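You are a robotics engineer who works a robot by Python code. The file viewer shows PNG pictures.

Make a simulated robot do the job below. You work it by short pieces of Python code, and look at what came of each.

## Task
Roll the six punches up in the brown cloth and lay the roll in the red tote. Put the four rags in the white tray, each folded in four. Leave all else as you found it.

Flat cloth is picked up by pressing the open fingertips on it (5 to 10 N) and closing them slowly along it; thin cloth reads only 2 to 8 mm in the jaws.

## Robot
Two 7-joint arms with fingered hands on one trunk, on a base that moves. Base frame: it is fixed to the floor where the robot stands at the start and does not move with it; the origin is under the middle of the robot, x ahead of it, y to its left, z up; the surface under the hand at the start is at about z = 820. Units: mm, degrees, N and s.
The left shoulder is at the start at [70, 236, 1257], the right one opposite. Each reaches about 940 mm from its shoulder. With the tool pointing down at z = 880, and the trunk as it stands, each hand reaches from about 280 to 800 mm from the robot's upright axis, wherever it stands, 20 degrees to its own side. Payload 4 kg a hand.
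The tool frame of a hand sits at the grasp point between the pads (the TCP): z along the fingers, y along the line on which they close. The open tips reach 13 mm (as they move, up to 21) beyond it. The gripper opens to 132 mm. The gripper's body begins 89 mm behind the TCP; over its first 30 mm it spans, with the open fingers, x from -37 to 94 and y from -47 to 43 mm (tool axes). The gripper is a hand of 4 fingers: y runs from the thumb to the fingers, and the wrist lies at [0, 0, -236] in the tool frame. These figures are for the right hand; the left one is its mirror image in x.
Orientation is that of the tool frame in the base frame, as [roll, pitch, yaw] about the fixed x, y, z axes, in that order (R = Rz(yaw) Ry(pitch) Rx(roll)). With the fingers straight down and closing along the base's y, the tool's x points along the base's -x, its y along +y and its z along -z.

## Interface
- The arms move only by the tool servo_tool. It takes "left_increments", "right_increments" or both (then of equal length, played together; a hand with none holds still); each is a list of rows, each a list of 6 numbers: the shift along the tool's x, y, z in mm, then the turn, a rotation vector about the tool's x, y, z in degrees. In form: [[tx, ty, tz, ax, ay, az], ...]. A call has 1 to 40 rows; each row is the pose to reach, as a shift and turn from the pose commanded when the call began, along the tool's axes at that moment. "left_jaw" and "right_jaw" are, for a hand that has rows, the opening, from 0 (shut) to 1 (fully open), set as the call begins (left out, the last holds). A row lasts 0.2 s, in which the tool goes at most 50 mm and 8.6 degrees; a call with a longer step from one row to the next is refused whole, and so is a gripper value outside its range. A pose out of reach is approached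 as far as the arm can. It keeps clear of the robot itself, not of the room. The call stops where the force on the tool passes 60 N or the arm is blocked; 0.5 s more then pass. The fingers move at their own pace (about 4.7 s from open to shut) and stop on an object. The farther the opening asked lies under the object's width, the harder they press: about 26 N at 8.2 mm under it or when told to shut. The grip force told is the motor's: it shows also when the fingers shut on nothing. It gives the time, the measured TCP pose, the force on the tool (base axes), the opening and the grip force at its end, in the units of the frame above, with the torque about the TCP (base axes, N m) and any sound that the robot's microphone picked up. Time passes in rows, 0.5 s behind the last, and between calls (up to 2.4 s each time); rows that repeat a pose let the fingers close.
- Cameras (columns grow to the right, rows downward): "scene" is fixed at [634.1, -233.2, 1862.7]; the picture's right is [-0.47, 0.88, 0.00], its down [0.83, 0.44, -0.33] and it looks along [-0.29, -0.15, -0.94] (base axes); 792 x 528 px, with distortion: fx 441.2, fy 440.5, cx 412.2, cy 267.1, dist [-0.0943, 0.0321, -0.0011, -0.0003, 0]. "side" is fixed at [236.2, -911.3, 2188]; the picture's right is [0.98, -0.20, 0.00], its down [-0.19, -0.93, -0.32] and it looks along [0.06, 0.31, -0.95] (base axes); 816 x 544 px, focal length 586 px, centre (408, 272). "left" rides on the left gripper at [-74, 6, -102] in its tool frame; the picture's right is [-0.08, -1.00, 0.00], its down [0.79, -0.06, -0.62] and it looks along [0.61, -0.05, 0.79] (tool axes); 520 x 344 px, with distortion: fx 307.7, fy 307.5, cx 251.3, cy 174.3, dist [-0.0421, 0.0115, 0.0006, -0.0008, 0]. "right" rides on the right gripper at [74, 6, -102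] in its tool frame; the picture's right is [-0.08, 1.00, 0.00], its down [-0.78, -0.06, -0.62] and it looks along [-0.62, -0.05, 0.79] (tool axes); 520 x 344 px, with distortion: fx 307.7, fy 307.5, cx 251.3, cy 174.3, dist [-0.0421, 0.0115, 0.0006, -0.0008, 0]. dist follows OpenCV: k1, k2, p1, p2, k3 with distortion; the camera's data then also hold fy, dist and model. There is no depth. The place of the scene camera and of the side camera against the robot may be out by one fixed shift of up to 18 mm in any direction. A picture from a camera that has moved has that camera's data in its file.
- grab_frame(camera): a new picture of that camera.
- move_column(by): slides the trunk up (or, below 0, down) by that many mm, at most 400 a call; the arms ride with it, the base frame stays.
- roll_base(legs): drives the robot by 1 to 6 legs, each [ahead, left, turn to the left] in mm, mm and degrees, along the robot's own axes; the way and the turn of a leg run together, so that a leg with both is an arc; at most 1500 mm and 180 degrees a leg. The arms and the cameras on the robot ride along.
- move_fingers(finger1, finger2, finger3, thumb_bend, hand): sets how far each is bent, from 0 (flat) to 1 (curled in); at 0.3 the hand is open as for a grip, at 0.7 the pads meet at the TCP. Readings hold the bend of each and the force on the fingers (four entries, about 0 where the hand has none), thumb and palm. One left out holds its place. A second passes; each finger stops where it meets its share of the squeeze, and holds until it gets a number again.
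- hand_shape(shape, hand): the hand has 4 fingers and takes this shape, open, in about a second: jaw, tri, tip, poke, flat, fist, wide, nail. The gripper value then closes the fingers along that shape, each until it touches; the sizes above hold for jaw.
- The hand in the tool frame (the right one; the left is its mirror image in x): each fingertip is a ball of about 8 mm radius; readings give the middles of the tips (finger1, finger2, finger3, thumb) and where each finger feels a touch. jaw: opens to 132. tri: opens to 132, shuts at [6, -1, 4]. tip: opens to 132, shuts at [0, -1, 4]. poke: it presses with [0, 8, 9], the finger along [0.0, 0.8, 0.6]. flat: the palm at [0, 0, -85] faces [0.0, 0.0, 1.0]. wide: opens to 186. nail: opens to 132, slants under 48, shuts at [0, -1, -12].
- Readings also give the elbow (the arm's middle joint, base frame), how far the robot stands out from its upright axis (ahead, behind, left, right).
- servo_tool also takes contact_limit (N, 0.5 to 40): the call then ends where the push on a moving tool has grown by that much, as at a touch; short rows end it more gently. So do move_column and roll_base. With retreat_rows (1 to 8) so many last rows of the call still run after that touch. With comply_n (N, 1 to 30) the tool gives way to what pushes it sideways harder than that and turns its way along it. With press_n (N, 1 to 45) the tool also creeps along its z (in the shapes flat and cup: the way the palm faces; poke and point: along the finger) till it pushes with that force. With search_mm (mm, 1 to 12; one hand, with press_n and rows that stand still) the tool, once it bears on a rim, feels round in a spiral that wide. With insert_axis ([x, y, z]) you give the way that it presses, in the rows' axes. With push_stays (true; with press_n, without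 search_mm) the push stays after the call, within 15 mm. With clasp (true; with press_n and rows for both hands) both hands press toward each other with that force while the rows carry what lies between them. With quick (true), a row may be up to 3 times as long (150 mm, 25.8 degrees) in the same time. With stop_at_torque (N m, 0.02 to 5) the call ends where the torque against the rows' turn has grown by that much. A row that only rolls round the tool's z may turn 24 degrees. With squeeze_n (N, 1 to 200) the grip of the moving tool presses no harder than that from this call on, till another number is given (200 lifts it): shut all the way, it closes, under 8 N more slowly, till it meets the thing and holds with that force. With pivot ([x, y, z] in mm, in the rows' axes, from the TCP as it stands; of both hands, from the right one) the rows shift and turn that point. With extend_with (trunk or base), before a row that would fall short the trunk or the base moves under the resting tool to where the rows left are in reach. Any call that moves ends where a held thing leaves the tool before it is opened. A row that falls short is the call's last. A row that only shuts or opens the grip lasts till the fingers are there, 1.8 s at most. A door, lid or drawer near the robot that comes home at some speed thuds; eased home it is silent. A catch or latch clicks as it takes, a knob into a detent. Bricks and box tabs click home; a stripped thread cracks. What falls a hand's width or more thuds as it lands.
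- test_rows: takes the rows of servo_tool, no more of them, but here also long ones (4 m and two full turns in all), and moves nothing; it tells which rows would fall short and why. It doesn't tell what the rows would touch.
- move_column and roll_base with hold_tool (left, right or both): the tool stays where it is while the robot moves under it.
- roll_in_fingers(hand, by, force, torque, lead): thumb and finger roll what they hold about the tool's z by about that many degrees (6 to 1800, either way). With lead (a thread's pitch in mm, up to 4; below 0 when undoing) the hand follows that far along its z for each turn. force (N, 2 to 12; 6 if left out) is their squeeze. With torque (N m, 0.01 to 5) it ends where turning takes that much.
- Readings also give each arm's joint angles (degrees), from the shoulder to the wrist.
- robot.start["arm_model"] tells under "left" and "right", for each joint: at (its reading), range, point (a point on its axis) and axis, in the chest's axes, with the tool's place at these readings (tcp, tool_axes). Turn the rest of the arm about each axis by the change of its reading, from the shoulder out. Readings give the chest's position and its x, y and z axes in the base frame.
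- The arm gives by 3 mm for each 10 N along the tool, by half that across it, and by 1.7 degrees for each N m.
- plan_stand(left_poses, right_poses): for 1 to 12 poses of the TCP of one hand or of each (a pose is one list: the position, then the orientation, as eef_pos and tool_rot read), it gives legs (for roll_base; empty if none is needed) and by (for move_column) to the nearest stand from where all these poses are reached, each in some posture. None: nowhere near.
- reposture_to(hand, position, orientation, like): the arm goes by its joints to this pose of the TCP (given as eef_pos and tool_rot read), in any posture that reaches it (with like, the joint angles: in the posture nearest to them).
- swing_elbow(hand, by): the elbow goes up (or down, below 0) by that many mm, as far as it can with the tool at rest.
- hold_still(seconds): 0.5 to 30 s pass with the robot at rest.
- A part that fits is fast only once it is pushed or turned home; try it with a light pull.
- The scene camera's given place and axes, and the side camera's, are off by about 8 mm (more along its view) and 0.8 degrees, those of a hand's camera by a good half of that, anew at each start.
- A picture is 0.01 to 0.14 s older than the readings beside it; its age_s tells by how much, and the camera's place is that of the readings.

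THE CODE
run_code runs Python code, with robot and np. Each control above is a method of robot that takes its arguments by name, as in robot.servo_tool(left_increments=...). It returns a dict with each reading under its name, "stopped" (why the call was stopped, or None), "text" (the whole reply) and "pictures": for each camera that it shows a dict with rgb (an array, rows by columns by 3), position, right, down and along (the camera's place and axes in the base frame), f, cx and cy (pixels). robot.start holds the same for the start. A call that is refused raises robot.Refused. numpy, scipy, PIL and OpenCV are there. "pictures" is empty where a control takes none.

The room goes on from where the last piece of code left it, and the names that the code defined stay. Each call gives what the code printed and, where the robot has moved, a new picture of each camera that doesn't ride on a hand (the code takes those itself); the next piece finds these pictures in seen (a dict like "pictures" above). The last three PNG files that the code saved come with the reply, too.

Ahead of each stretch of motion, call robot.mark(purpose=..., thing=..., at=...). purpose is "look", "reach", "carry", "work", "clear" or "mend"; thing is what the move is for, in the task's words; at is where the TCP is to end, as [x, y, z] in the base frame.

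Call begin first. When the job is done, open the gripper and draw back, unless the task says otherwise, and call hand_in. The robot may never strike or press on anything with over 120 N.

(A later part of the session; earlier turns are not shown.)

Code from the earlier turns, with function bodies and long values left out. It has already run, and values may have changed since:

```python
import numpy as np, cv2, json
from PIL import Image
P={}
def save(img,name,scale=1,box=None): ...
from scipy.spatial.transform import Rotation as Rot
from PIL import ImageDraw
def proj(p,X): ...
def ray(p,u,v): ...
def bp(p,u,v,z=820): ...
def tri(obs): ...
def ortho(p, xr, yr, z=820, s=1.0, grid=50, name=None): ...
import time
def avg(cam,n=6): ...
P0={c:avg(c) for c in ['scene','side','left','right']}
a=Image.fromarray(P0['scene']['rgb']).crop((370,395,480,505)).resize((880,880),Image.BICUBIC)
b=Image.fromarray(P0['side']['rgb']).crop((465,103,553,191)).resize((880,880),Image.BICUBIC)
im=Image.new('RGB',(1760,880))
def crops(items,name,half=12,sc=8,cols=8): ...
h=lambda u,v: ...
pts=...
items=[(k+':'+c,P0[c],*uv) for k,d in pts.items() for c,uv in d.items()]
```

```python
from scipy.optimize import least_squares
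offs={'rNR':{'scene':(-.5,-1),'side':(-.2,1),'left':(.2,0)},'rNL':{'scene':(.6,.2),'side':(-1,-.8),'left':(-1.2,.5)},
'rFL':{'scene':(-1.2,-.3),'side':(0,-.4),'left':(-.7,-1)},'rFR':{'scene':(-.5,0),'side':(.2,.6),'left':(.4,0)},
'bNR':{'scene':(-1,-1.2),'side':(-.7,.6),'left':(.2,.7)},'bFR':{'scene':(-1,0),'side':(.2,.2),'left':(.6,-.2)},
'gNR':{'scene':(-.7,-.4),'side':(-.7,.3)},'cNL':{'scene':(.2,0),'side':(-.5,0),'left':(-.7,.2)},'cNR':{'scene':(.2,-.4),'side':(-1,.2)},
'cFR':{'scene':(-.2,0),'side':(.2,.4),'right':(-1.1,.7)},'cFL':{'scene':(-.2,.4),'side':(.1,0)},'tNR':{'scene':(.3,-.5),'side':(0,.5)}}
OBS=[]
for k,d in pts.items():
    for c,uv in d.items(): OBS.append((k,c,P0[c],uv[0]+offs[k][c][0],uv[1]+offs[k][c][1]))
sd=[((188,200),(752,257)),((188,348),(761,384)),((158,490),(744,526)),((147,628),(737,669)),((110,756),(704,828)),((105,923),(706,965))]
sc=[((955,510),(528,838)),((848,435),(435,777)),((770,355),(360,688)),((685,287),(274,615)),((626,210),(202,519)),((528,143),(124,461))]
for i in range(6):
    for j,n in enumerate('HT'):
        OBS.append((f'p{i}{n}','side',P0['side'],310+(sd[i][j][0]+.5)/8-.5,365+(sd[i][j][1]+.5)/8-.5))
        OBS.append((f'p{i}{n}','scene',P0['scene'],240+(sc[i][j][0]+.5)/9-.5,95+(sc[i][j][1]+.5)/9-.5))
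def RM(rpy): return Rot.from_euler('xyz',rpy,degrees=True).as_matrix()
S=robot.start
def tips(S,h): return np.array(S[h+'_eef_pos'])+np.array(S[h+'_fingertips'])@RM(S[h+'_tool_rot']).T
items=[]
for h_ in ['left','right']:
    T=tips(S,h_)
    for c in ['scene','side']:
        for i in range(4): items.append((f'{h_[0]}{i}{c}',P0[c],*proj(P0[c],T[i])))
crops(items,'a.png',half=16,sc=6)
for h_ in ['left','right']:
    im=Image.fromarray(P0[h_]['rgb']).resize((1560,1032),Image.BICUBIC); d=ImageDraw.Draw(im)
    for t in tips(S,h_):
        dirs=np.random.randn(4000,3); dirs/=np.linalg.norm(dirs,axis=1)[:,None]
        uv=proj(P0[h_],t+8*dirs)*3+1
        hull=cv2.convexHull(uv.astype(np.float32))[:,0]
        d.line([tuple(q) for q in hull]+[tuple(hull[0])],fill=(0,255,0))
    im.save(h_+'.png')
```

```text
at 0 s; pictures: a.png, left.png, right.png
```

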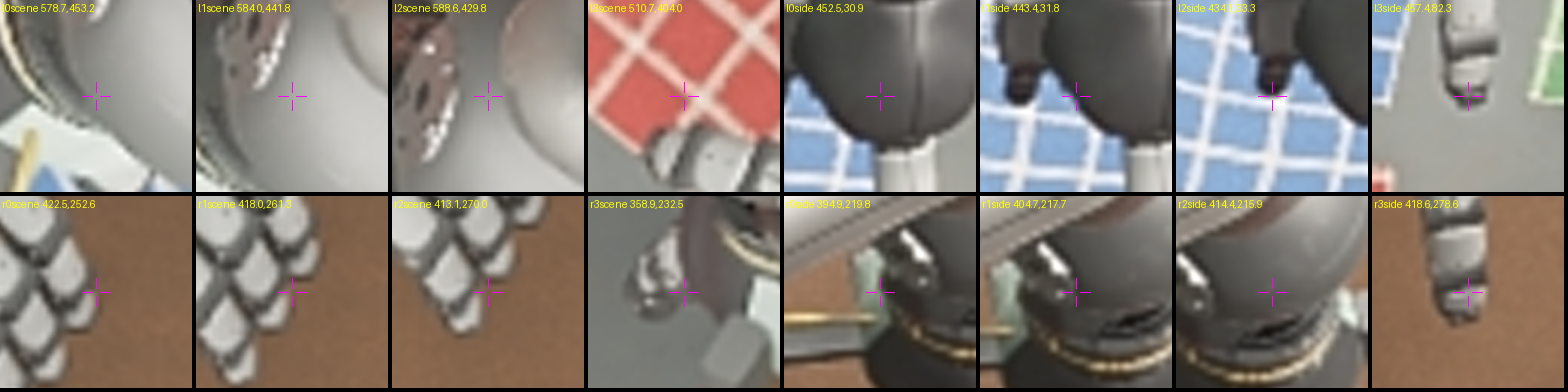

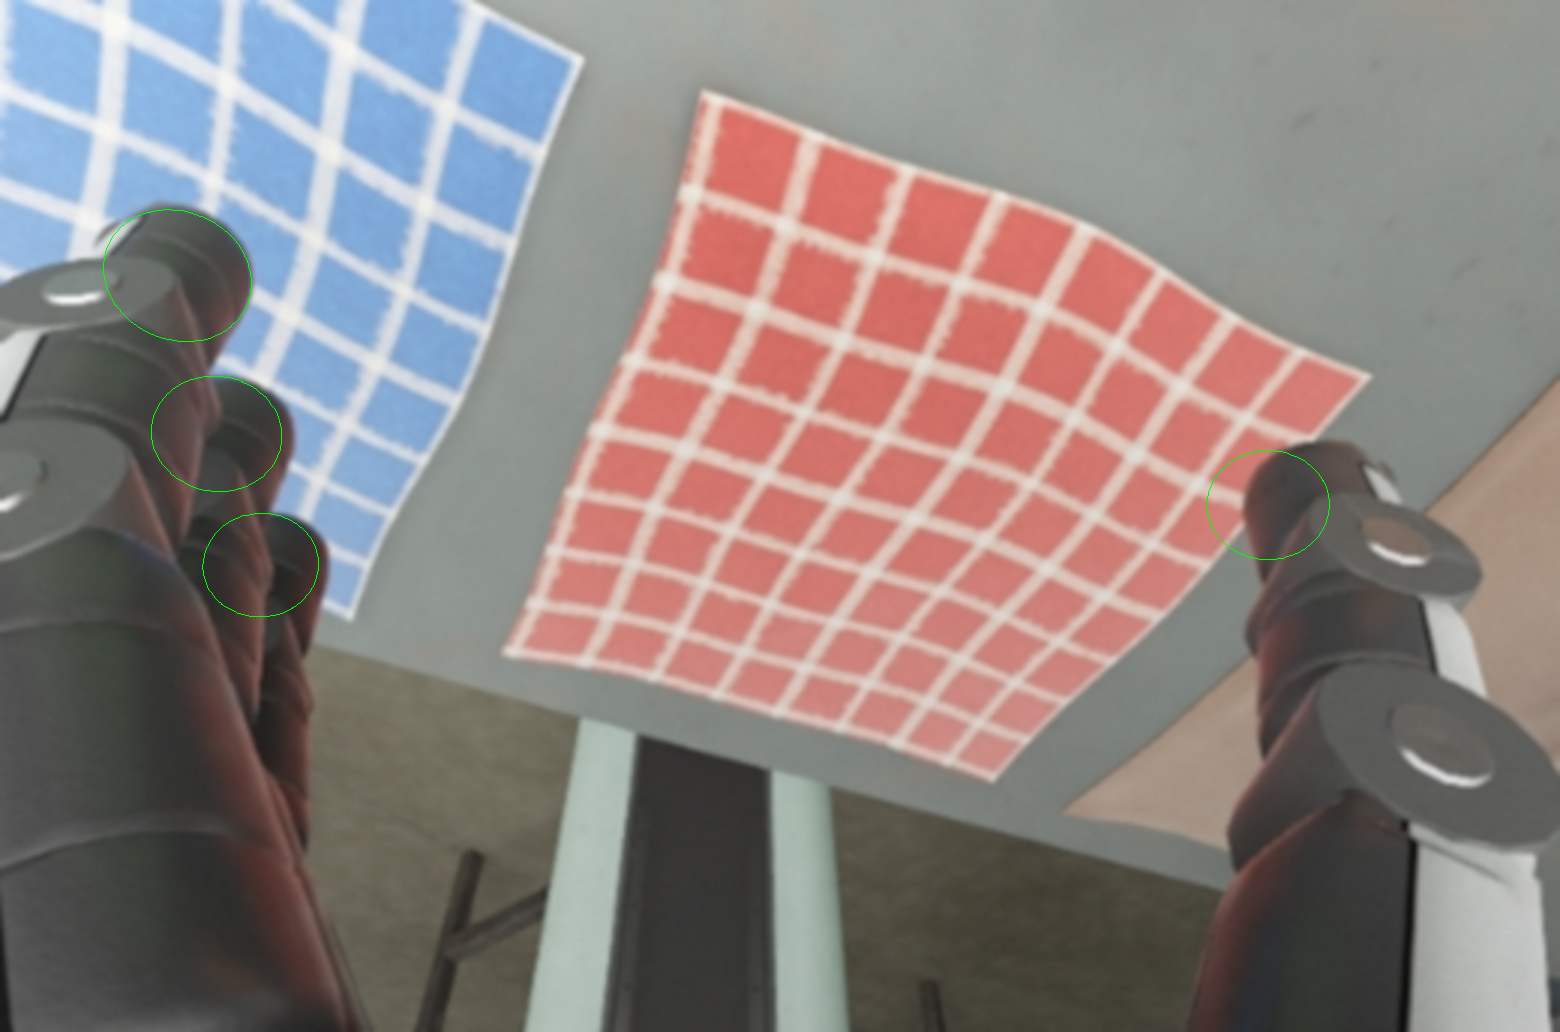

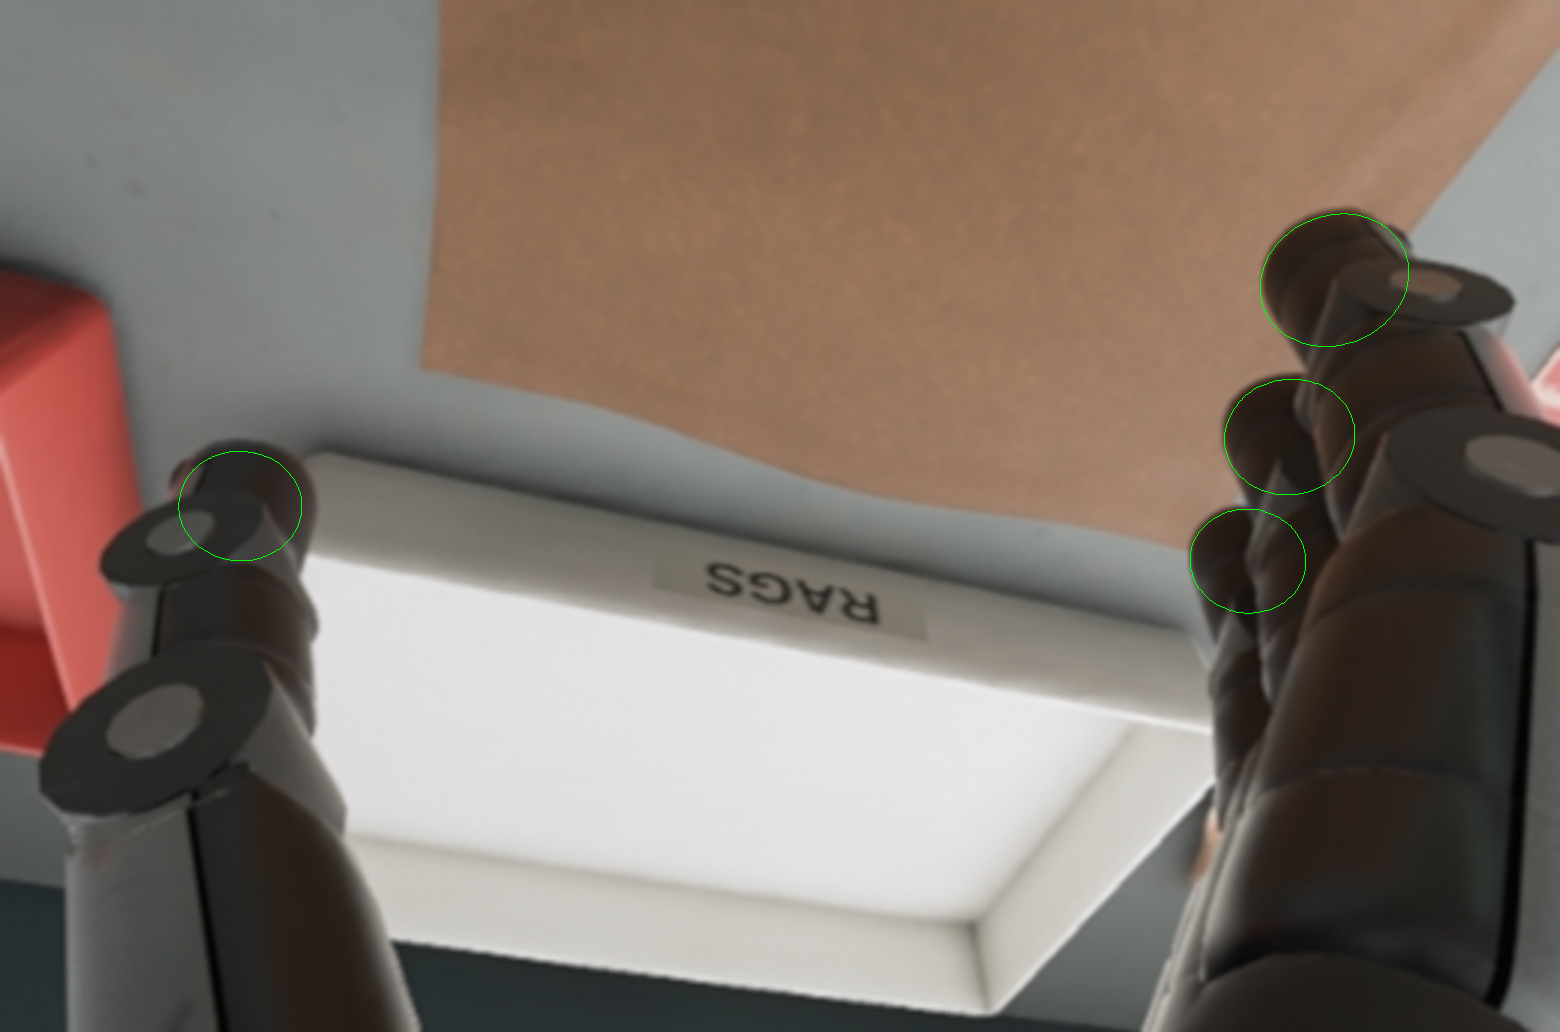

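```python
CORR={c:np.zeros(6) for c in ['scene','side','left','right']}
def cor(p,c,x=None):
    x=CORR[c] if x is None else x
    B=np.stack([p['right'],p['down'],p['along']],1)
    U,_,Vt=np.linalg.svd(B); B=U@Vt
    q=dict(p); q['position']=p['position']+B@x[:3]
    B2=B@Rot.from_rotvec(np.radians(x[3:])).as_matrix()
    q['right'],q['down'],q['along']=B2.T
    return q
FIX=[] # (cam, pic, X, u, v, sigma)
TL,TR=tips(S,'left'),tips(S,'right')
for c,T,i,o,sg in [('scene',TL,3,(-1.3,10),2),('side',TL,3,(-.2,-1.3),1.5),('side',TL,2,(-.2,-3.3),1.5),('scene',TR,0,(-3.2,3.3),2),('scene',TR,1,(-3.7,3.3),2),('scene',TR,2,(-4,3.8),2),('scene',TR,3,(-4.8,1.3),2),('side',TR,3,(-1,1.7),1.5),
  ('left',TL,0,(0,-2),1.2),('left',TL,1,(3.7,0),1.2),('left',TL,2,(3,0),1.2),('left',TL,3,(14.5,-.3),1.2),('right',TR,0,(0,-1.3),1.2),('right',TR,1,(0,-1.3),1.2),('right',TR,2,(-.3,-.7),1.2),('right',TR,3,(2.7,-1.3),1.2)]:
    uv=proj(P0[c],T[i])+o; FIX.append((c,P0[c],T[i],uv[0],uv[1],sg))
cams=['scene','side','left','right']
ZT=820.
def BA(OBS,FIX,flat,zsig=4,z0=820):
    names=sorted({o[0] for o in OBS})
    X0=[]
    for n in names:
        ob=[(cor(p,c),u,v) for k,c,p,u,v in OBS if k==n]
        X0.append(tri(ob)[0] if len(ob)>1 else bp(*ob[0]))
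    x0=np.concatenate([np.concatenate([CORR[c] for c in cams]),[z0],np.ravel(X0)])
    def f(x):
        r=[]
        C={c:x[6*i:6*i+6] for i,c in enumerate(cams)}; zt=x[24]; X=x[25:].reshape(-1,3)
        for c in cams:
            sp,sr=(11,.55) if c in('scene','side') else (3,.33)
            r+=list(C[c][:3]/sp)+list(C[c][3:]/sr)
        r.append((zt-z0)/zsig)
        for k,c,p,u,v in OBS:
            r+=list((proj(cor(p,c,C[c]),X[names.index(k)])-(u,v))/(.5 if c in('scene','side') else 2.0))
        for c,p,Xf,u,v,sg in FIX:
            r+=list((proj(cor(p,c,C[c]),Xf)-(u,v))/sg)
        for n in names:
            hh=flat(n)
            if hh is not None: r.append((X[names.index(n),2]-zt-hh)/1.0)
        return np.array(r)
    s=least_squares(f,x0,loss='soft_l1')
    for i,c in enumerate(cams): CORR[c]=s.x[6*i:6*i+6]
    print('cost',s.cost,len(s.fun),'zt',s.x[24]); 
    for c in cams: print(c,CORR[c].round(2))
    return dict(zip(names,s.x[25:].reshape(-1,3))),s
flat=lambda n: None if n[0]=='p' else (0 if n[0]=='t' else 2)
LM,s=BA(OBS,FIX,flat)
TH=np.radians(-20)
RT=np.array([[np.cos(TH),-np.sin(TH),0],[np.sin(TH),np.cos(TH),0],[0,0,1]])
toT=lambda X:np.asarray(X,float)@RT
toB=lambda X:np.asarray(X,float)@RT.T
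for k,X in LM.items(): print(k,X.round(1),toT(X).round(1))
for i in range(6): print(np.linalg.norm(LM[f'p{i}H']-LM[f'p{i}T']).round(1))
def orthoT(p,c,ur,vr,z=822,s=1.0,grid=50,name=None):
    p=cor(p,c)
    us=ur[1]-np.arange(int((ur[1]-ur[0])*s))/s; vs=vr[1]-np.arange(int((vr[1]-vr[0])*s))/s
    V,U=np.meshgrid(vs,us)
    Xb=toB(np.stack([U,V,np.full_like(U,z)],-1))
    uv=np.nan_to_num(proj(p,Xb),nan=-100).astype(np.float32)
    d=Xb-p['position']; bad=np.hypot(d@p['right'],d@p['down'])>1.4*(d@p['along']); uv[bad]=-100
    im=Image.fromarray(cv2.remap(p['rgb'],uv[...,0],uv[...,1],cv2.INTER_CUBIC))
    if grid:
        d=ImageDraw.Draw(im,'RGBA')
        for x in range(int(np.ceil(ur[0]/grid))*grid,int(ur[1])+1,grid):
            v=(ur[1]-x)*s; d.line([(0,v),(im.width,v)],fill=(0,255,255,60)); d.text((2,v+1),str(x),fill=(255,255,0,255))
        for y in range(int(np.ceil(vr[0]/grid))*grid,int(vr[1])+1,grid):
            u=(vr[1]-y)*s; d.line([(u,0),(u,im.height)],fill=(0,255,255,60)); d.text((u+2,2),str(y),fill=(255,255,0,255))
    if name: im.save(name)
    return im
orthoT(P0['side'],'side',(150,1000),(-1000,650),name='a.png')
orthoT(P0['scene'],'scene',(150,1000),(-1000,650),name='b.png')
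```

```text
cost 13.273889155040054 181 zt 820.4376811689089
scene [ 1.23 -4.9  29.42  0.14  0.4  -0.65]
side [ 3.860e+00 -1.820e+00  1.858e+01  1.000e-02 -6.000e-02 -7.000e-02]
left [-2.68 -0.25  4.46 -0.07 -0.34  0.17]
right [-0.33  0.6  -1.01  0.   -0.09 -0.02]
bFR [534.4  47.5 822.6] [485.9 227.5 822.6]
bNR [298.8 158.8 822.5] [226.4 251.4 822.5]
cFL [ 475.9 -309.9  822.7] [ 553.2 -128.4  822.7]
cFR [ 386.1 -554.1  822.4] [ 552.3 -388.6  822.4]
cNL [ 178.3 -195.7  822.6] [ 234.5 -122.9  822.6]
cNR [  87.  -438.3  822.3] [ 231.7 -382.1  822.3]
gNR [597.4  36.9 822.2] [548.7 239.  822.2]
p0H [ 108.9 -707.1  842.7] [ 344.2 -627.2  842.7]
p0T [ 261.1 -754.5  845.7] [ 503.4 -619.7  845.7]
p1H [ 102.9 -747.5  845.4] [ 352.4 -667.3  845.4]
p1T [ 257.1 -789.   845.9] [ 511.4 -653.4  845.9]
p2H [  89.  -783.6  844.7] [ 351.7 -705.9  844.7]
p2T [ 244.4 -824.9  847.1] [ 511.8 -691.5  847.1]
p3H [  80.6 -819.1  845.6] [ 355.9 -742.2  845.6]
p3T [ 235.5 -861.3  846.9] [ 515.9 -728.8  846.9]
p4H [  65.9 -850.   846.9] [ 352.7 -776.2  846.9]
p4T [ 218.8 -899.5  847.2] [ 513.3 -770.4  847.2]
p5H [  58.  -891.6  845.4] [ 359.5 -818.   845.4]
p5T [ 212.6 -933.5  845.6] [ 519.1 -804.5  845.6]
rFL [527.7  13.  822.5] [491.4 192.7 822.5]
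rFR [ 450.6 -232.3  822.4] [502.9 -64.2 822.4]
rNL [281.2  94.4 822.3] [232.  184.9 822.3]
rNR [ 203.6 -151.4  822.2] [243.1 -72.6 822.2]
tNR [-107.4 -896.5  820.5] [ 205.7 -879.1  820.5]
159.5
159.7
160.8
160.5
160.7
160.2
at 0 s; pictures: a.png, b.png
```

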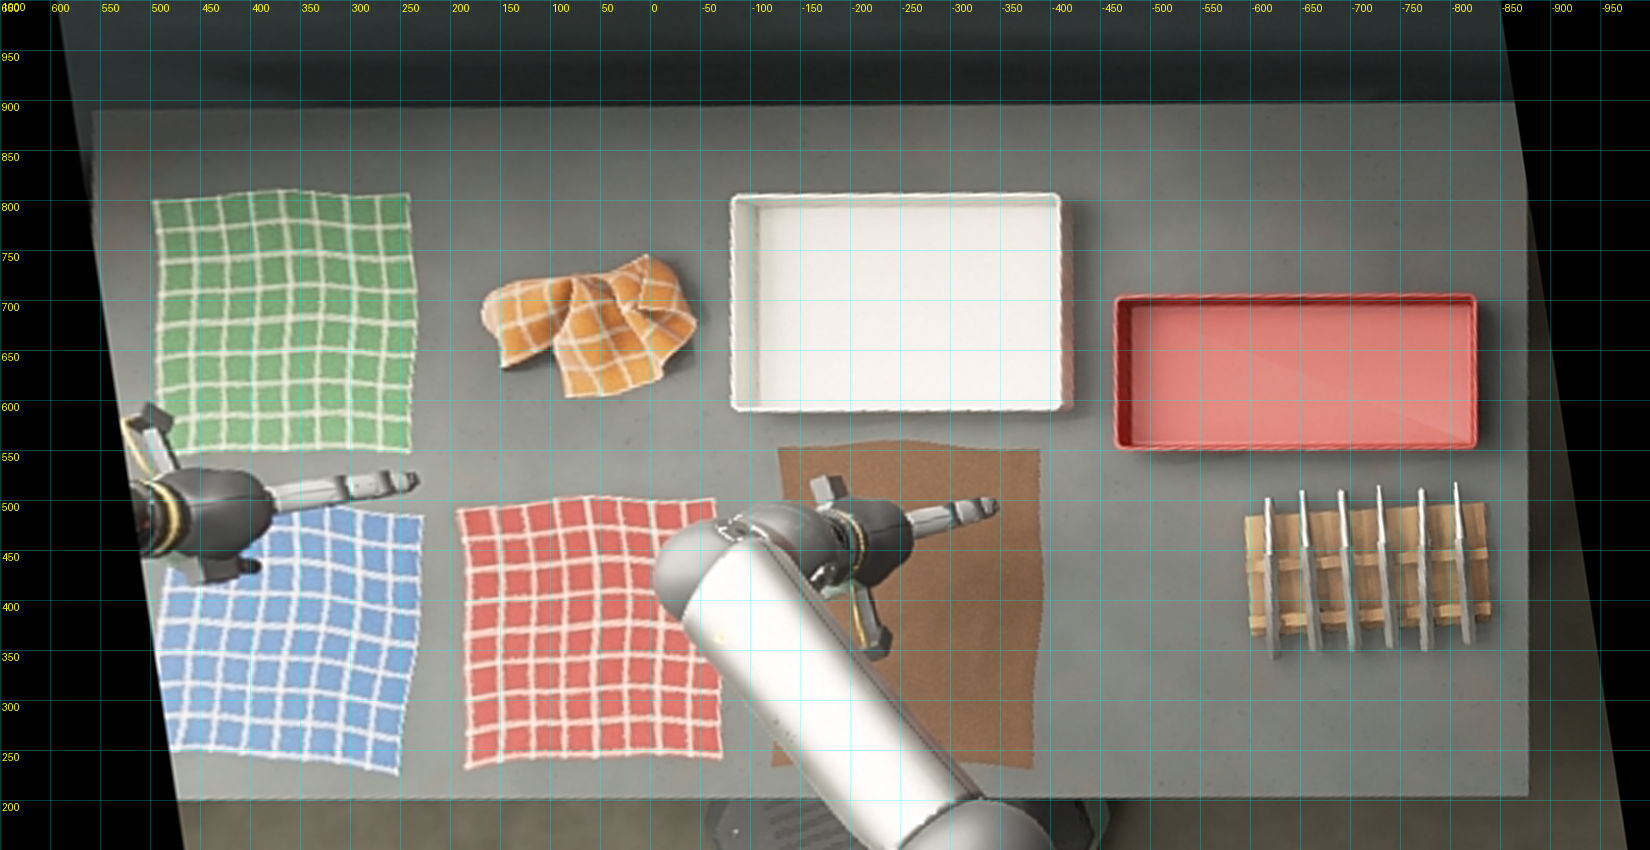

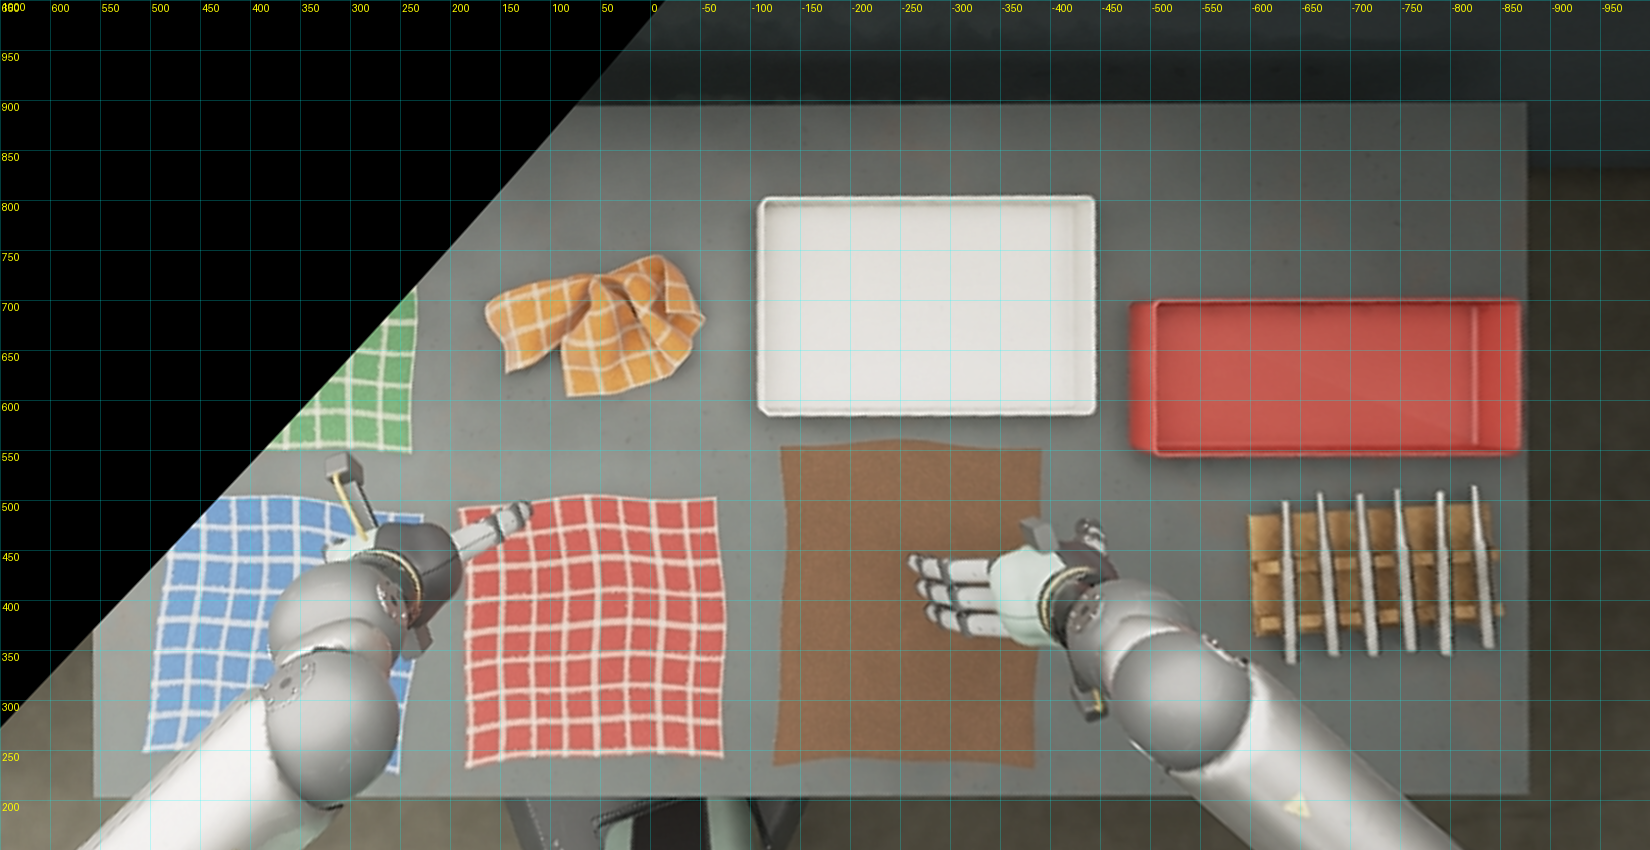

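```python
AM=robot.start['arm_model']
def rodr(a,t):
    K=np.array([[0,-a[2],a[1]],[a[2],0,-a[0]],[-a[1],a[0],0]]); return np.eye(3)+np.sin(t)*K+(1-np.cos(t))*K@K
ARM={}
for h_ in ['left','right']:
    m=AM[h_]; ax=np.array(m['axis']); ax/=np.linalg.norm(ax,axis=1)[:,None]
    Rt=np.array(m['tool_axes']).T; U,_,Vt=np.linalg.svd(Rt)
    ARM[h_]=dict(at=np.array(m['at']),rng=np.array(m['range']),pt=np.array(m['point']),ax=ax,tcp=np.array(m['tcp']),R=U@Vt)
def fk(h,q):
    m=ARM[h]; R=np.eye(3); t=np.zeros(3); pts_=[];axs=[]
    for i in range(7):
        p=R@m['pt'][i]+t; a=R@m['ax'][i]; pts_.append(p); axs.append(a)
        Ri=rodr(a,np.radians(q[i]-m['at'][i])); R=Ri@R; t=Ri@(t-p)+p
    return R@m['tcp']+t,R@m['R'],np.array(pts_),np.array(axs)
def ik(h,p,R,q0,iters=80,center=0.03):
    m=ARM[h]; q=np.array(q0,float); lo,hi=m['rng'].T; mid=(lo+hi)/2; half=(hi-lo)/2
    for it in range(iters):
        pp,RR,pts_,axs=fk(h,q)
        e=np.concatenate([(p-pp)/300,Rot.from_matrix(R@RR.T).as_rotvec()])
        J=np.concatenate([np.cross(axs,pp-pts_).T/300,axs.T],0)
        w=np.ones(7)
        for _ in range(2):
            Jw=J*w; Jp=Jw.T@np.linalg.inv(Jw@Jw.T+1e-4*np.eye(6))
            x=(q-mid)/half; g=-center*6*x**5*(it<iters-8)
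            dq=w*(Jp@e+(np.eye(7)-Jp@Jw)@g)
            blk=((q<=lo+1.01)&(dq<0))|((q>=hi-1.01)&(dq>0))
            if not blk.any(): break
            w[blk]=0
        n=np.abs(dq).max()
        if n>.2: dq*=.2/n
        q=np.clip(q+np.degrees(dq),lo+1,hi-1)
        if n<2e-4: break
    pp,RR,pts_,_=fk(h,q)
    return q,np.linalg.norm(pp-p),np.degrees(Rot.from_matrix(R@RR.T).magnitude()),pts_
R0=np.diag([-1.,1,-1])
def Rz(a): return Rot.from_euler('z',a,degrees=True).as_matrix()
def Ry(a): return Rot.from_euler('y',a,degrees=True).as_matrix()
def Rx(a): return Rot.from_euler('x',a,degrees=True).as_matrix()
# yaw psi: 0 = fingers on the left (+v), thumb right;  -90 = fingers ahead (+u), thumb near; +90 = fingers near
for h_ in ['left','right']:
    for q in [np.zeros(7)]:
        print(h_,[np.round(x,2) for x in fk(h_,q)])
for cz in [1256,1356,1450]:
  for (x,y) in [(350,-80),(450,-80),(550,-80),(450,-250)]:
    out=[]
    for psi in [-90,90]:
        ok=[]
        for sgn in (1,-1):
            q=ARM['right']['at'].copy(); q[6]=0;last=None
            for tilt in range(0,sgn*95,sgn*10):
                q,ep,er,_=ik('right',np.array([x,y,845-cz]),Ry(tilt)@Rz(psi)@R0,q)
                if ep>2 or er>1: break
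                last=tilt
            ok.append(last)
        out.append((psi,ok))
    print(cz,x,y,out)
```

```text
left [array([  69.01,  236.1 , -942.3 ]), array([[ 0.,  1.,  0.],
       [ 1., -0., -0.],
       [-0.,  0., -1.]]), array([[ 6.6300e+01,  1.6460e+02,  2.0000e-01],
       [ 6.6240e+01,  2.3780e+02,  1.0000e-01],
       [ 6.6590e+01,  2.3759e+02, -1.0412e+02],
       [ 9.8680e+01,  2.3709e+02, -3.4721e+02],
       [ 6.8130e+01,  2.3666e+02, -6.2744e+02],
       [ 6.8380e+01,  2.3655e+02, -7.0590e+02],
       [ 6.8490e+01,  2.3640e+02, -7.6090e+02]]), array([[ 0., -1.,  0.],
       [ 1.,  0.,  0.],
       [-0.,  0.,  1.],
       [-0., -1.,  0.],
       [ 1., -0.,  0.],
       [-0., -1.,  0.],
       [-0.,  0.,  1.]])]
right [array([  68.92, -234.99, -941.52]), array([[-0.,  1.,  0.],
       [ 1.,  0., -0.],
       [-0.,  0., -1.]]), array([[  66.3 , -160.  ,    0.8 ],
       [  66.3 , -233.2 ,    0.9 ],
       [  66.57, -233.35, -103.31],
       [  98.62, -233.84, -346.36],
       [  68.07, -234.36, -626.63],
       [  68.26, -234.49, -705.12],
       [  68.41, -234.63, -760.12]]), array([[ 0., -1.,  0.],
       [-1., -0., -0.],
       [ 0., -0., -1.],
       [-0., -1.,  0.],
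       [-1., -0., -0.],
       [ 0., -1.,  0.],
       [ 0., -0., -1.]])]
1256 350 -80 [(-90, [None, None]), (90, [None, None])]
1256 450 -80 [(-90, [None, None]), (90, [None, None])]
1256 550 -80 [(-90, [None, None]), (90, [None, None])]
1256 450 -250 [(-90, [0, -30]), (90, [0, -30])]
1356 350 -80 [(-90, [None, None]), (90, [None, None])]
1356 450 -80 [(-90, [None, None]), (90, [None, None])]
1356 550 -80 [(-90, [None, None]), (90, [None, None])]
1356 450 -250 [(-90, [None, None]), (90, [None, None])]
1450 350 -80 [(-90, [None, None]), (90, [None, None])]
1450 450 -80 [(-90, [None, None]), (90, [None, None])]
1450 550 -80 [(-90, [None, None]), (90, [None, None])]
1450 450 -250 [(-90, [None, None]), (90, [None, None])]
at 0 s; pictures: none, as the robot has not moved
```

```python
def ik(h,p,R,q0,reg=0.02,margin=1.5):
    m=ARM[h]; lo,hi=m['rng'].T; q0=np.clip(np.array(q0,float),lo+margin+.01,hi-margin-.01); mid=(lo+hi)/2; half=(hi-lo)/2
    def f(q):
        pp,RR,pts_,axs=fk(h,q); x=(q-mid)/half
        return np.concatenate([(pp-p),Rot.from_matrix(RR@R.T).as_rotvec()*200,reg*(q-q0)*0.3,reg*40*x**5])
    def jac(q):
        pp,RR,pts_,axs=fk(h,q); x=(q-mid)/half
        return np.concatenate([np.cross(axs,pp-pts_).T*np.pi/180,axs.T*200*np.pi/180,np.eye(7)*reg*.3,np.diag(reg*200*x**4/half)],0)
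    s=least_squares(f,q0,jac,bounds=(lo+margin,hi-margin),max_nfev=60,xtol=1e-5,ftol=1e-6)
    q=s.x; pp,RR,pts_,_=fk(h,q)
    return q,np.linalg.norm(pp-p),np.degrees(Rot.from_matrix(R@RR.T).magnitude()),pts_
rng=np.random.default_rng(0)
def allik(h,p,R,n=16):
    lo,hi=ARM[h]['rng'].T; out=[]
    for i in range(n):
        q,ep,er,pp=ik(h,p,R,lo+(hi-lo)*rng.random(7))
        if ep<1.5 and er<.7 and all(np.abs(q-o[0]).max()>8 for o in out): out.append((q,pp[3]))
    return out
np.set_printoptions(suppress=True,linewidth=200)
t=time.time()
for cz in [1100,1256,1400]:
  for (x,y) in [(350,-80),(550,-80),(450,-300)]:
    print(cz,x,y)
    for q,e in allik('right',np.array([x,y,840-cz]),Rz(0)@R0): print('   ',q.round(0),e.round(0))
print(time.time()-t)
```

```text
1100 350 -80
    [ 119.   24. -109.  134.  -67.   14.  109.] [ 359. -349.  150.]
1100 550 -80
    [ 119.   14. -125.   93.  -61.   27.   77.] [ 374. -292.  153.]
    [ 111.   17. -113.   91.  -73.   20.   72.] [ 387. -310.  114.]
1100 450 -300
    [-37. 139.  25. 122. -51.  21.  66.] [ 251. -450.  203.]
    [139. -21. 145. 122.  41.  23.  92.] [ 302. -122.  232.]
    [ 125.   55. -126.  119.  -75.   14.   60.] [ 257. -502.  114.]
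1256 350 -80
    [  95.   21. -117.  125.  -66.  -10.  101.] [ 401. -331.   15.]
1256 550 -80
    [  84.   18. -101.   81.  -77.   -3.   63.] [ 404. -312.  -36.]
    [  94.   15. -116.   84.  -65.    7.   69.] [ 409. -298.   12.]
1256 450 -300
    [  91.   56. -111.  111.  -71.   -7.   54.] [ 284. -506.   -6.]
    [114. -21. 145. 114.  40.   4.  96.] [ 380. -128.  112.]
    [-61. 141.  25. 114. -40.   4.  64.] [ 325. -440.  111.]
1400 350 -80
    [ -6.  10. -37. 109.  25. -99. -77.] [  54. -273. -345.]
    [  -2.   12.  -45.  108.   45. -101.  -89.] [  79. -286. -344.]
    [  61.   25. -103.  104.  -71.  -31.   77.] [ 351. -352. -163.]
    [  68.   23. -113.  105.  -64.  -27.   81.] [ 371. -340. -132.]
    [-11.   4. -25. 110.  -8. -99. -57.] [  30. -243. -346.]
    [-11.   2. -22. 110. -16. -99. -52.] [  28. -233. -346.]
1400 550 -80
    [ 21.  -6.  -9.  70. -38. -93. -41.] [ 222. -193. -308.]
    [ 19.  -6. -15.  74.  -9. -94. -65.] [ 208. -190. -315.]
    [  23.   -9.  -24.   67.   52.  -92. -116.] [ 226. -166. -302.]
    [  73.   11. -111.   64.  -61.   -4.   55.] [ 395. -271. -108.]
    [  22.   -8.  -24.   69.   42.  -93. -107.] [ 220. -174. -307.]
1400 450 -300
    [ 40.  49. -64.  91. -75. -30.  30.] [ 239. -477. -179.]
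    [  67.   50. -103.   94.  -59.  -16.   41.] [ 288. -482. -102.]
    [  1.  -3.  16.  98. -19. -99. -87.] [ 102. -225. -346.]
    [ 50.  51. -78.  92. -70. -25.  34.] [ 257. -483. -150.]
1.4966683387756348
at 0 s; pictures: none, as the robot has not moved
```

```python
qR=np.array([90,30,-110,105,-68,0,0.])
for cz in [1150,1256,1350]:
  for (x,y) in [(300,-50),(380,-50),(460,-50),(540,-50),(620,-50),(700,-50)]:
    ok=[]
    for sgn in (1,-1):
        q=qR.copy();last=None
        for tilt in range(0,sgn*95,sgn*10):
            q2,ep,er,_=ik('right',np.array([x,y,845-cz]),Ry(tilt)@Rz(90)@R0,q,margin=4)
            if ep>2 or er>1: break
            last=tilt;q=q2
            if tilt==0:q00=q
        ok.append((last,q.round(0)))
    print(cz,x,y,q00.round(0),ok)
```

```text
1150 300 -50 [ 114.   15. -110.  138.  -64.    5.   31.] [(70, array([ 101.,   -2., -140.,   84.,  -61.,   85.,  -21.])), (0, array([ 114.,   15., -110.,  138.,  -64.,    5.,   31.]))]
1150 380 -50 [ 113.   18. -114.  125.  -64.    9.   15.] [(50, array([ 106.,    0., -135.,   80.,  -66.,   72.,  -22.])), (-20, array([ 120.,    7., -118.,  138.,  -64.,  -13.,   35.]))]
1150 460 -50 [ 112.   17. -116.  109.  -65.   14.    1.] [(40, array([ 108.,   -6., -143.,   67.,  -65.,   74.,  -29.])), (-50, array([ 119.,  -18., -133.,  134.,  -78.,  -39.,   66.]))]
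1150 540 -50 [ 110.   12. -118.   91.  -66.   19.  -12.] [(20, array([ 108.,   -1., -132.,   66.,  -68.,   52.,  -28.])), (-60, array([ 113.,  -15., -140.,  122.,  -79.,  -50.,   59.]))]
1150 620 -50 [ 106.    4. -122.   67.  -67.   27.  -26.] [(10, array([ 105.,   -6., -135.,   49.,  -69.,   49.,  -35.])), (-90, array([  84.,   10., -128.,  102.,  -55., -104.,    3.]))]
1150 700 -50 [  98.  -14. -143.   27.  -66.   52.  -41.] [(0, array([  98.,  -14., -143.,   27.,  -66.,   52.,  -41.])), (-90, array([  93.,   -1., -143.,   89.,  -44.,  -86.,    7.]))]
1256 300 -50 [  96.   12. -118.  130.  -65.  -12.   24.] [(60, array([  88.,    0., -134.,   77.,  -67.,   65.,  -23.])), (-20, array([ 101.,  -10., -127.,  138.,  -71.,  -32.,   55.]))]
1256 380 -50 [  96.   16. -117.  118.  -65.   -6.    9.] [(50, array([  92.,   -4., -138.,   67.,  -67.,   67.,  -29.])), (-30, array([ 101.,   -7., -131.,  131.,  -72.,  -39.,   48.]))]
1256 460 -50 [  96.   16. -116.  103.  -64.    1.   -4.] [(40, array([  90.,  -10., -143.,   49.,  -75.,   68.,  -42.])), (-40, array([  98.,   -3., -133.,  122.,  -73.,  -48.,   39.]))]
1256 540 -50 [  95.   12. -117.   84.  -65.    7.  -17.] [(20, array([  94.,   -3., -130.,   56.,  -69.,   43.,  -32.])), (-90, array([  74.,    2., -143.,   97.,  -31., -111.,   -6.]))]
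1256 620 -50 [  92.    3. -119.   59.  -66.   17.  -31.] [(10, array([  91.,   -9., -134.,   37.,  -68.,   43.,  -39.])), (-90, array([  74.,   -2., -140.,   81.,  -59., -100.,   20.]))]
1256 700 -50 [  92.    3. -119.   59.  -66.   17.  -31.] [(None, array([  90.,   30., -110.,  105.,  -68.,    0.,    0.])), (None, array([  90.,   30., -110.,  105.,  -68.,    0.,    0.]))]
1350 300 -50 [  79.   14. -120.  118.  -65.  -24.   12.] [(60, array([  75.,   -9., -143.,   56.,  -69.,   68.,  -35.])), (-20, array([  82.,   -4., -133.,  124.,  -72.,  -46.,   41.]))]
1350 380 -50 [  81.   16. -117.  107.  -64.  -16.   -1.] [(40, array([  80.,   -0., -129.,   63.,  -68.,   44.,  -28.])), (-30, array([  80.,    1., -131.,  117.,  -73.,  -53.,   32.]))]
1350 460 -50 [  82.   15. -115.   92.  -63.   -9.  -13.] [(30, array([  81.,   -4., -130.,   52.,  -69.,   42.,  -34.])), (-80, array([  61.,    1., -143.,   93.,  -35., -111.,   -2.]))]
1350 540 -50 [  82.   10. -114.   73.  -63.   -1.  -25.] [(20, array([  80.,  -10., -135.,   36.,  -67.,   43.,  -40.])), (-90, array([  57.,   -5., -142.,   69.,  -61., -108.,   25.]))]
1350 620 -50 [  80.   -1. -117.   44.  -63.   11.  -40.] [(0, array([  80.,   -1., -117.,   44.,  -63.,   11.,  -40.])), (-90, array([  28.,    6.,  -99.,   47.,   74.,  -24., -126.]))]
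1350 700 -50 [  80.   -1. -117.   44.  -63.   11.  -40.] [(None, array([  90.,   30., -110.,  105.,  -68.,    0.,    0.])), (None, array([  90.,   30., -110.,  105.,  -68.,    0.,    0.]))]
at 0 s; pictures: none, as the robot has not moved
```

```python
from scipy.interpolate import CubicSpline, PchipInterpolator
from scipy.spatial.transform import Slerp
TH=np.radians(-19.8)
RT=np.array([[np.cos(TH),-np.sin(TH),0],[np.sin(TH),np.cos(TH),0],[0,0,1]])
ST=dict(robot.start)
def upd(r):
    for k,v in r.items():
        if k!='pictures': ST[k]=v
    return r
def pose(h): return toT(ST[h+'_eef_pos']), RT.T@RM(ST[h+'_tool_rot'])
def ori(psi=90,tilt=0,lean=0): return Rx(lean)@Ry(tilt)@Rz(psi)@R0
def tipsT(h): return toT(tips(ST,h))
def angs(R):
    a=Rot.from_matrix(R@R0.T).as_euler('zyx',degrees=True); return a
def show(hs=('left','right'),tp=False):
    for h in hs:
        p,R=pose(h)
        print(h,'T',p.round(1),'psi,tilt,lean',angs(R).round(1),'F',toT(ST[h+'_force']).round(1),'w',ST[h+'_width'],'g',ST[h+'_grip_force'],'ff',ST[h+'_finger forces'],'q',np.round(ST[h+'_joint angles']))
        if tp: print('   tips',ST[h+'_fingertips'],'bend',ST[h+'_bend'],'T',tipsT(h).round(1).tolist())
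    print('t',ST['time_s'],'stopped',ST['stopped'],[l for l in ST['text'].split('\n') if 'sound' in l.lower() or 'short' in l.lower() or 'heard' in l.lower()])
def mark(purpose,thing,atT): robot.mark(purpose=purpose,thing=thing,at=[round(float(x),1) for x in toB(atT)])
def standT():
    x,y,hd=ST['robot x, y, heading']; p=toT([x,y,0]); return p[0],p[1],hd-np.degrees(TH)
def leg_to(u,v,hd=0):
    u0,v0,h0=standT(); th=np.radians(hd-h0)
    d=Rz(-h0)@np.array([u-u0,v-v0,0]); d=Rz(-np.degrees(th)/2)@d/np.sinc(th/2/np.pi)
    return [float(d[0]),float(d[1]),float(hd-h0)]
def path(h,wps,start=None):
    p0,R0_=pose(h) if start is None else start
    Ps=[p0]+[np.array(w[0],float) for w in wps]; Rs=[R0_]
    for w in wps: Rs.append(w[1] if len(w)>1 and w[1] is not None else Rs[-1])
    return np.array(Ps),Rs
def mkrows(plans,v=40,w=7,ramp=2.0,n=None,smooth=True):
    # plans: {hand:(Ps,Rs)} with equal numbers of waypoints; v mm/row, w deg/row (scalars or per segment)
    m=len(next(iter(plans.values()))[0]); v=np.broadcast_to(v,(m-1,)); w=np.broadcast_to(w,(m-1,))
    d=np.full(m-1,1e-3)
    for Ps,Rs in plans.values():
        for i in range(m-1):
            d[i]=max(d[i],np.linalg.norm(Ps[i+1]-Ps[i])/v[i],np.degrees(Rot.from_matrix(Rs[i].T@Rs[i+1]).magnitude())/w[i])
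    s=np.concatenate([[0],np.cumsum(d)]); L=s[-1]
    N=n or max(1,int(np.ceil(L+ramp)))
    while True:
        tt=np.linspace(0,N,N*20+1); r=max(min(ramp,N/2),1e-3)
        vel=np.minimum(1,np.minimum(tt,N-tt)/r+1e-6); ss=np.concatenate([[0],np.cumsum((vel[1:]+vel[:-1])/2)]); ss=np.clip(ss/ss[-1]*L,0,L)[20::20]
        out={};ok=True
        for h,(Ps,Rs) in plans.items():
            pp=PchipInterpolator(s,Ps)(ss) if smooth and m>2 else np.stack([np.interp(ss,s,Ps[:,k]) for k in range(3)],1)
            RR=Slerp(s,Rot.from_matrix(np.array(Rs)))(ss).as_matrix()
            out[h]=(pp,RR)
            pa=np.vstack([Ps[:1],pp]); Ra=np.concatenate([[Rs[0]],RR])
            if np.linalg.norm(np.diff(pa,axis=0),axis=1).max()>49 or np.degrees(Rot.from_matrix(np.einsum('nji,njk->nik',Ra[:-1],Ra[1:])).magnitude()).max()>8.45: ok=False
        if ok: return out
        N+=1
def torows(start,pp,RR):
    p0,R0_=start
    return [[round(float(x),3) for x in np.concatenate([R0_.T@(p-p0),np.degrees(Rot.from_matrix(R0_.T@R).as_rotvec())])] for p,R in zip(pp,RR)]
def go(L=None,R=None,v=40,w=7,ramp=2.0,n=None,hold=0,pre=0,test=False,smooth=True,starts={},**kw):
    plans={h:path(h,x,starts.get(h)) for h,x in (('left',L),('right',R)) if x is not None}
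    tr=mkrows(plans,v,w,ramp,n,smooth); args={}
    for h,(pp,RR) in tr.items():
        rows=torows((plans[h][0][0],plans[h][1][0]),pp,RR); rows=[[0.]*6]*pre+rows+[rows[-1]]*hold
        args[h+'_increments']=rows
    if test:
        r=robot.test_rows(**args); print(len(rows),'rows:',r['text'][:700]); return r
    return upd(robot.servo_tool(**args,**kw))
def cam(c): return robot.grab_frame(camera=c)['pictures'][c]
leg=leg_to(-100,-255,0); print(leg)
mark('reach','punches',[450,-560,959])
r=upd(robot.roll_base(legs=[leg]))
print(r['text']); print(standT()); show()
```

```text
[-144.8284375729107, -235.58847346345544, -19.8]
time_s: 2.5
left_eef_pos: [306.7, -393.9, 1013.5]
left_tool_rot: [179.8, -0.6, 160.0]
left_force: [-0.2, 0.1, 0.2]
left_ft_torque: [-0.01, -0.05, 0.0]
left_width: 131.9
left_grip_force: 0.0
left_shape: jaw
left_bend: [0.3, 0.3, 0.3, 0.3]
left_finger forces: [0.0, 0.1, 0.0, 0.1, 0.0, 0.0]
left_fingertips: [[-22.9, 73.7, 5.7], [0.0, 74.6, 4.8], [23.6, 74.1, 4.3], [-0.2, -75.7, 4.0]]
left_joint angles: [115.8, 6.0, -113.3, 89.9, -69.8, 26.1, -96.7]
left_elbow: [265.0, -113.0, 1397.2]
right_eef_pos: [-21.8, -747.3, 959.5]
right_tool_rot: [179.5, -0.4, 160.2]
right_force: [0.0, -0.2, -0.1]
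right_ft_torque: [0.03, 0.01, 0.0]
right_width: 131.9
right_grip_force: 0.0
right_shape: jaw
right_bend: [0.3, 0.3, 0.3, 0.3]
right_finger forces: [0.1, 0.0, 0.0, 0.1, 0.0, 0.1]
right_fingertips: [[22.8, 73.4, 5.2], [-0.1, 74.0, 4.9], [-22.7, 73.9, 4.9], [-0.5, -75.4, 4.5]]
right_joint angles: [5.9, 107.2, -14.7, 129.0, -72.6, 8.4, 36.9]
right_elbow: [-295.2, -772.8, 1354.2]
trunk travel left (down, up): [-736.0, 204.0]
robot x, y, heading: [-184.8, -205.9, -20.2]
stands out: [630.0, 290.0, 310.0, 650.0]
chest position: [-181.5, -210.8, 1256.3]
chest axes: [[0.9391, -0.3437, -0.0029], [0.3437, 0.9391, 0.0021], [0.002, -0.0029, 1.0]]
(np.float64(-104.12862832423536), np.float64(-256.3261179890049), np.float64(-0.3999999999999986))
left T [ 422.  -266.7 1013.5] psi,tilt,lean [-0.2  0.6  0.2] F [-0.2  0.   0.2] w 131.9 g 0.0 ff [0.0, 0.1, 0.0, 0.1, 0.0, 0.0] q [ 116.    6. -113.   90.  -70.   26.  -97.]
right T [ 232.6 -710.5  959.5] psi,tilt,lean [-0.   0.4  0.5] F [ 0.1 -0.2 -0.1] w 131.9 g 0.0 ff [0.1, 0.0, 0.0, 0.1, 0.0, 0.1] q [  6. 107. -15. 129. -73.   8.  37.]
t 2.5 stopped None []
at 3 s; pictures: scene, side
```

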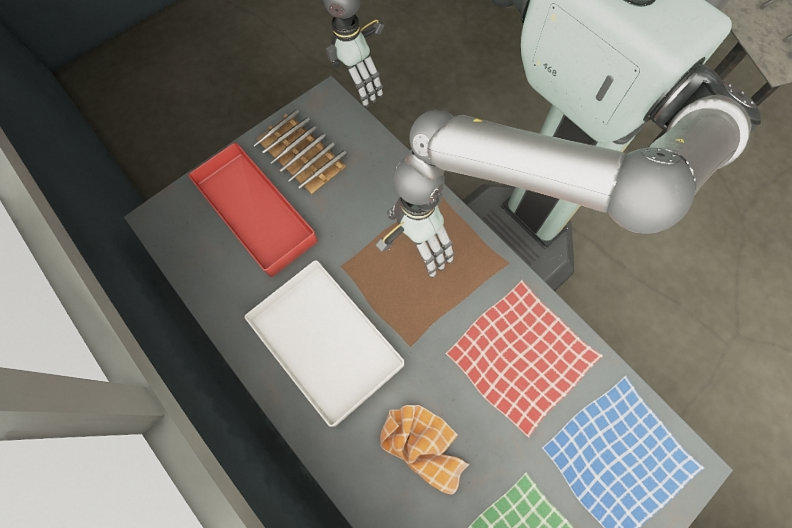

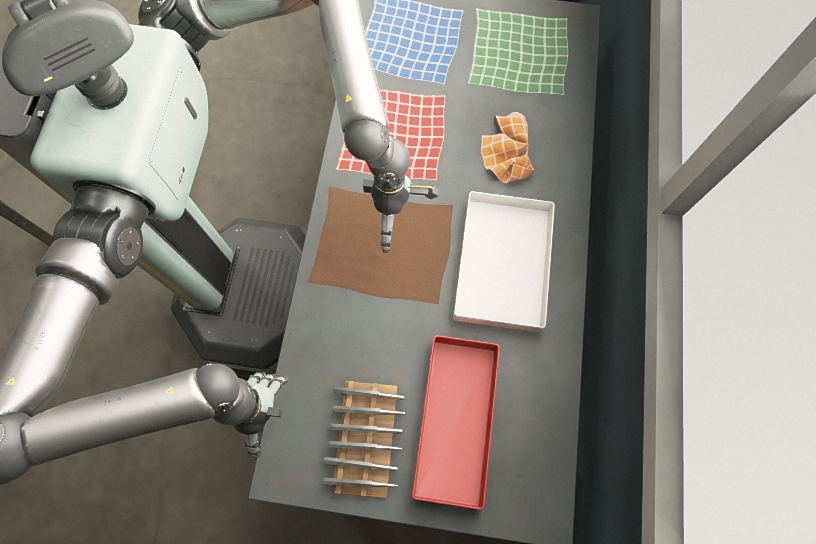

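```python
P1={c:avg(c,4) for c in ['scene','side','left','right']}
def overlay(p,c,pts_,name,sc=3,box=None):
    im=Image.fromarray(p['rgb']).resize((p['rgb'].shape[1]*sc,p['rgb'].shape[0]*sc),Image.BICUBIC); d=ImageDraw.Draw(im)
    q=cor(p,c)
    for X in pts_:
        u,v=proj(q,X)*sc+(sc-1)/2
        if np.isfinite(u): d.ellipse([u-3,v-3,u+3,v+3],outline=(0,255,0))
    if box: im=im.crop([b*sc for b in box])
    im.save(name); return im
overlay(P1['right'],'right',list(LM.values()),'a.png')
overlay(P1['left'],'left',list(LM.values()),'b.png',2)
go(R=[([415,-625,900],ori(0)),([415,-625,846],ori(0)),([415,-625,900],ori(0)),([460,-255,880],ori(90)),([460,-255,832],ori(90))],L=[([450,0,980],ori(90))]*5,test=True)
```

```text
32 rows: right hand would fall short: row 23, 24, 25, 26, 27, 28, 29, 30, 31, 32 (row 23: joint 1, 2 at its end (1 is at the shoulder); short by 43.0 mm and 7.0 degrees; the last pose is in reach with the trunk moved by 150.0 mm; with extend_with the robot looks for a place from which the rows are in reach)
left fingertips at the last pose, as now bent (base frame): [[361.0, -104.0, 976.0], [353.0, -126.0, 976.0], [345.0, -148.0, 976.0], [494.0, -177.0, 977.0]]
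right fingertips at the last pose, as now bent (base frame): [[268.0, -391.0, 828.0], [276.0, -370.0, 828.0], [284.0, -348.0, 827.0], [416.0, -420.0, 829.0]]
at 3 s; pictures: scene, side, a.png, b.png
```

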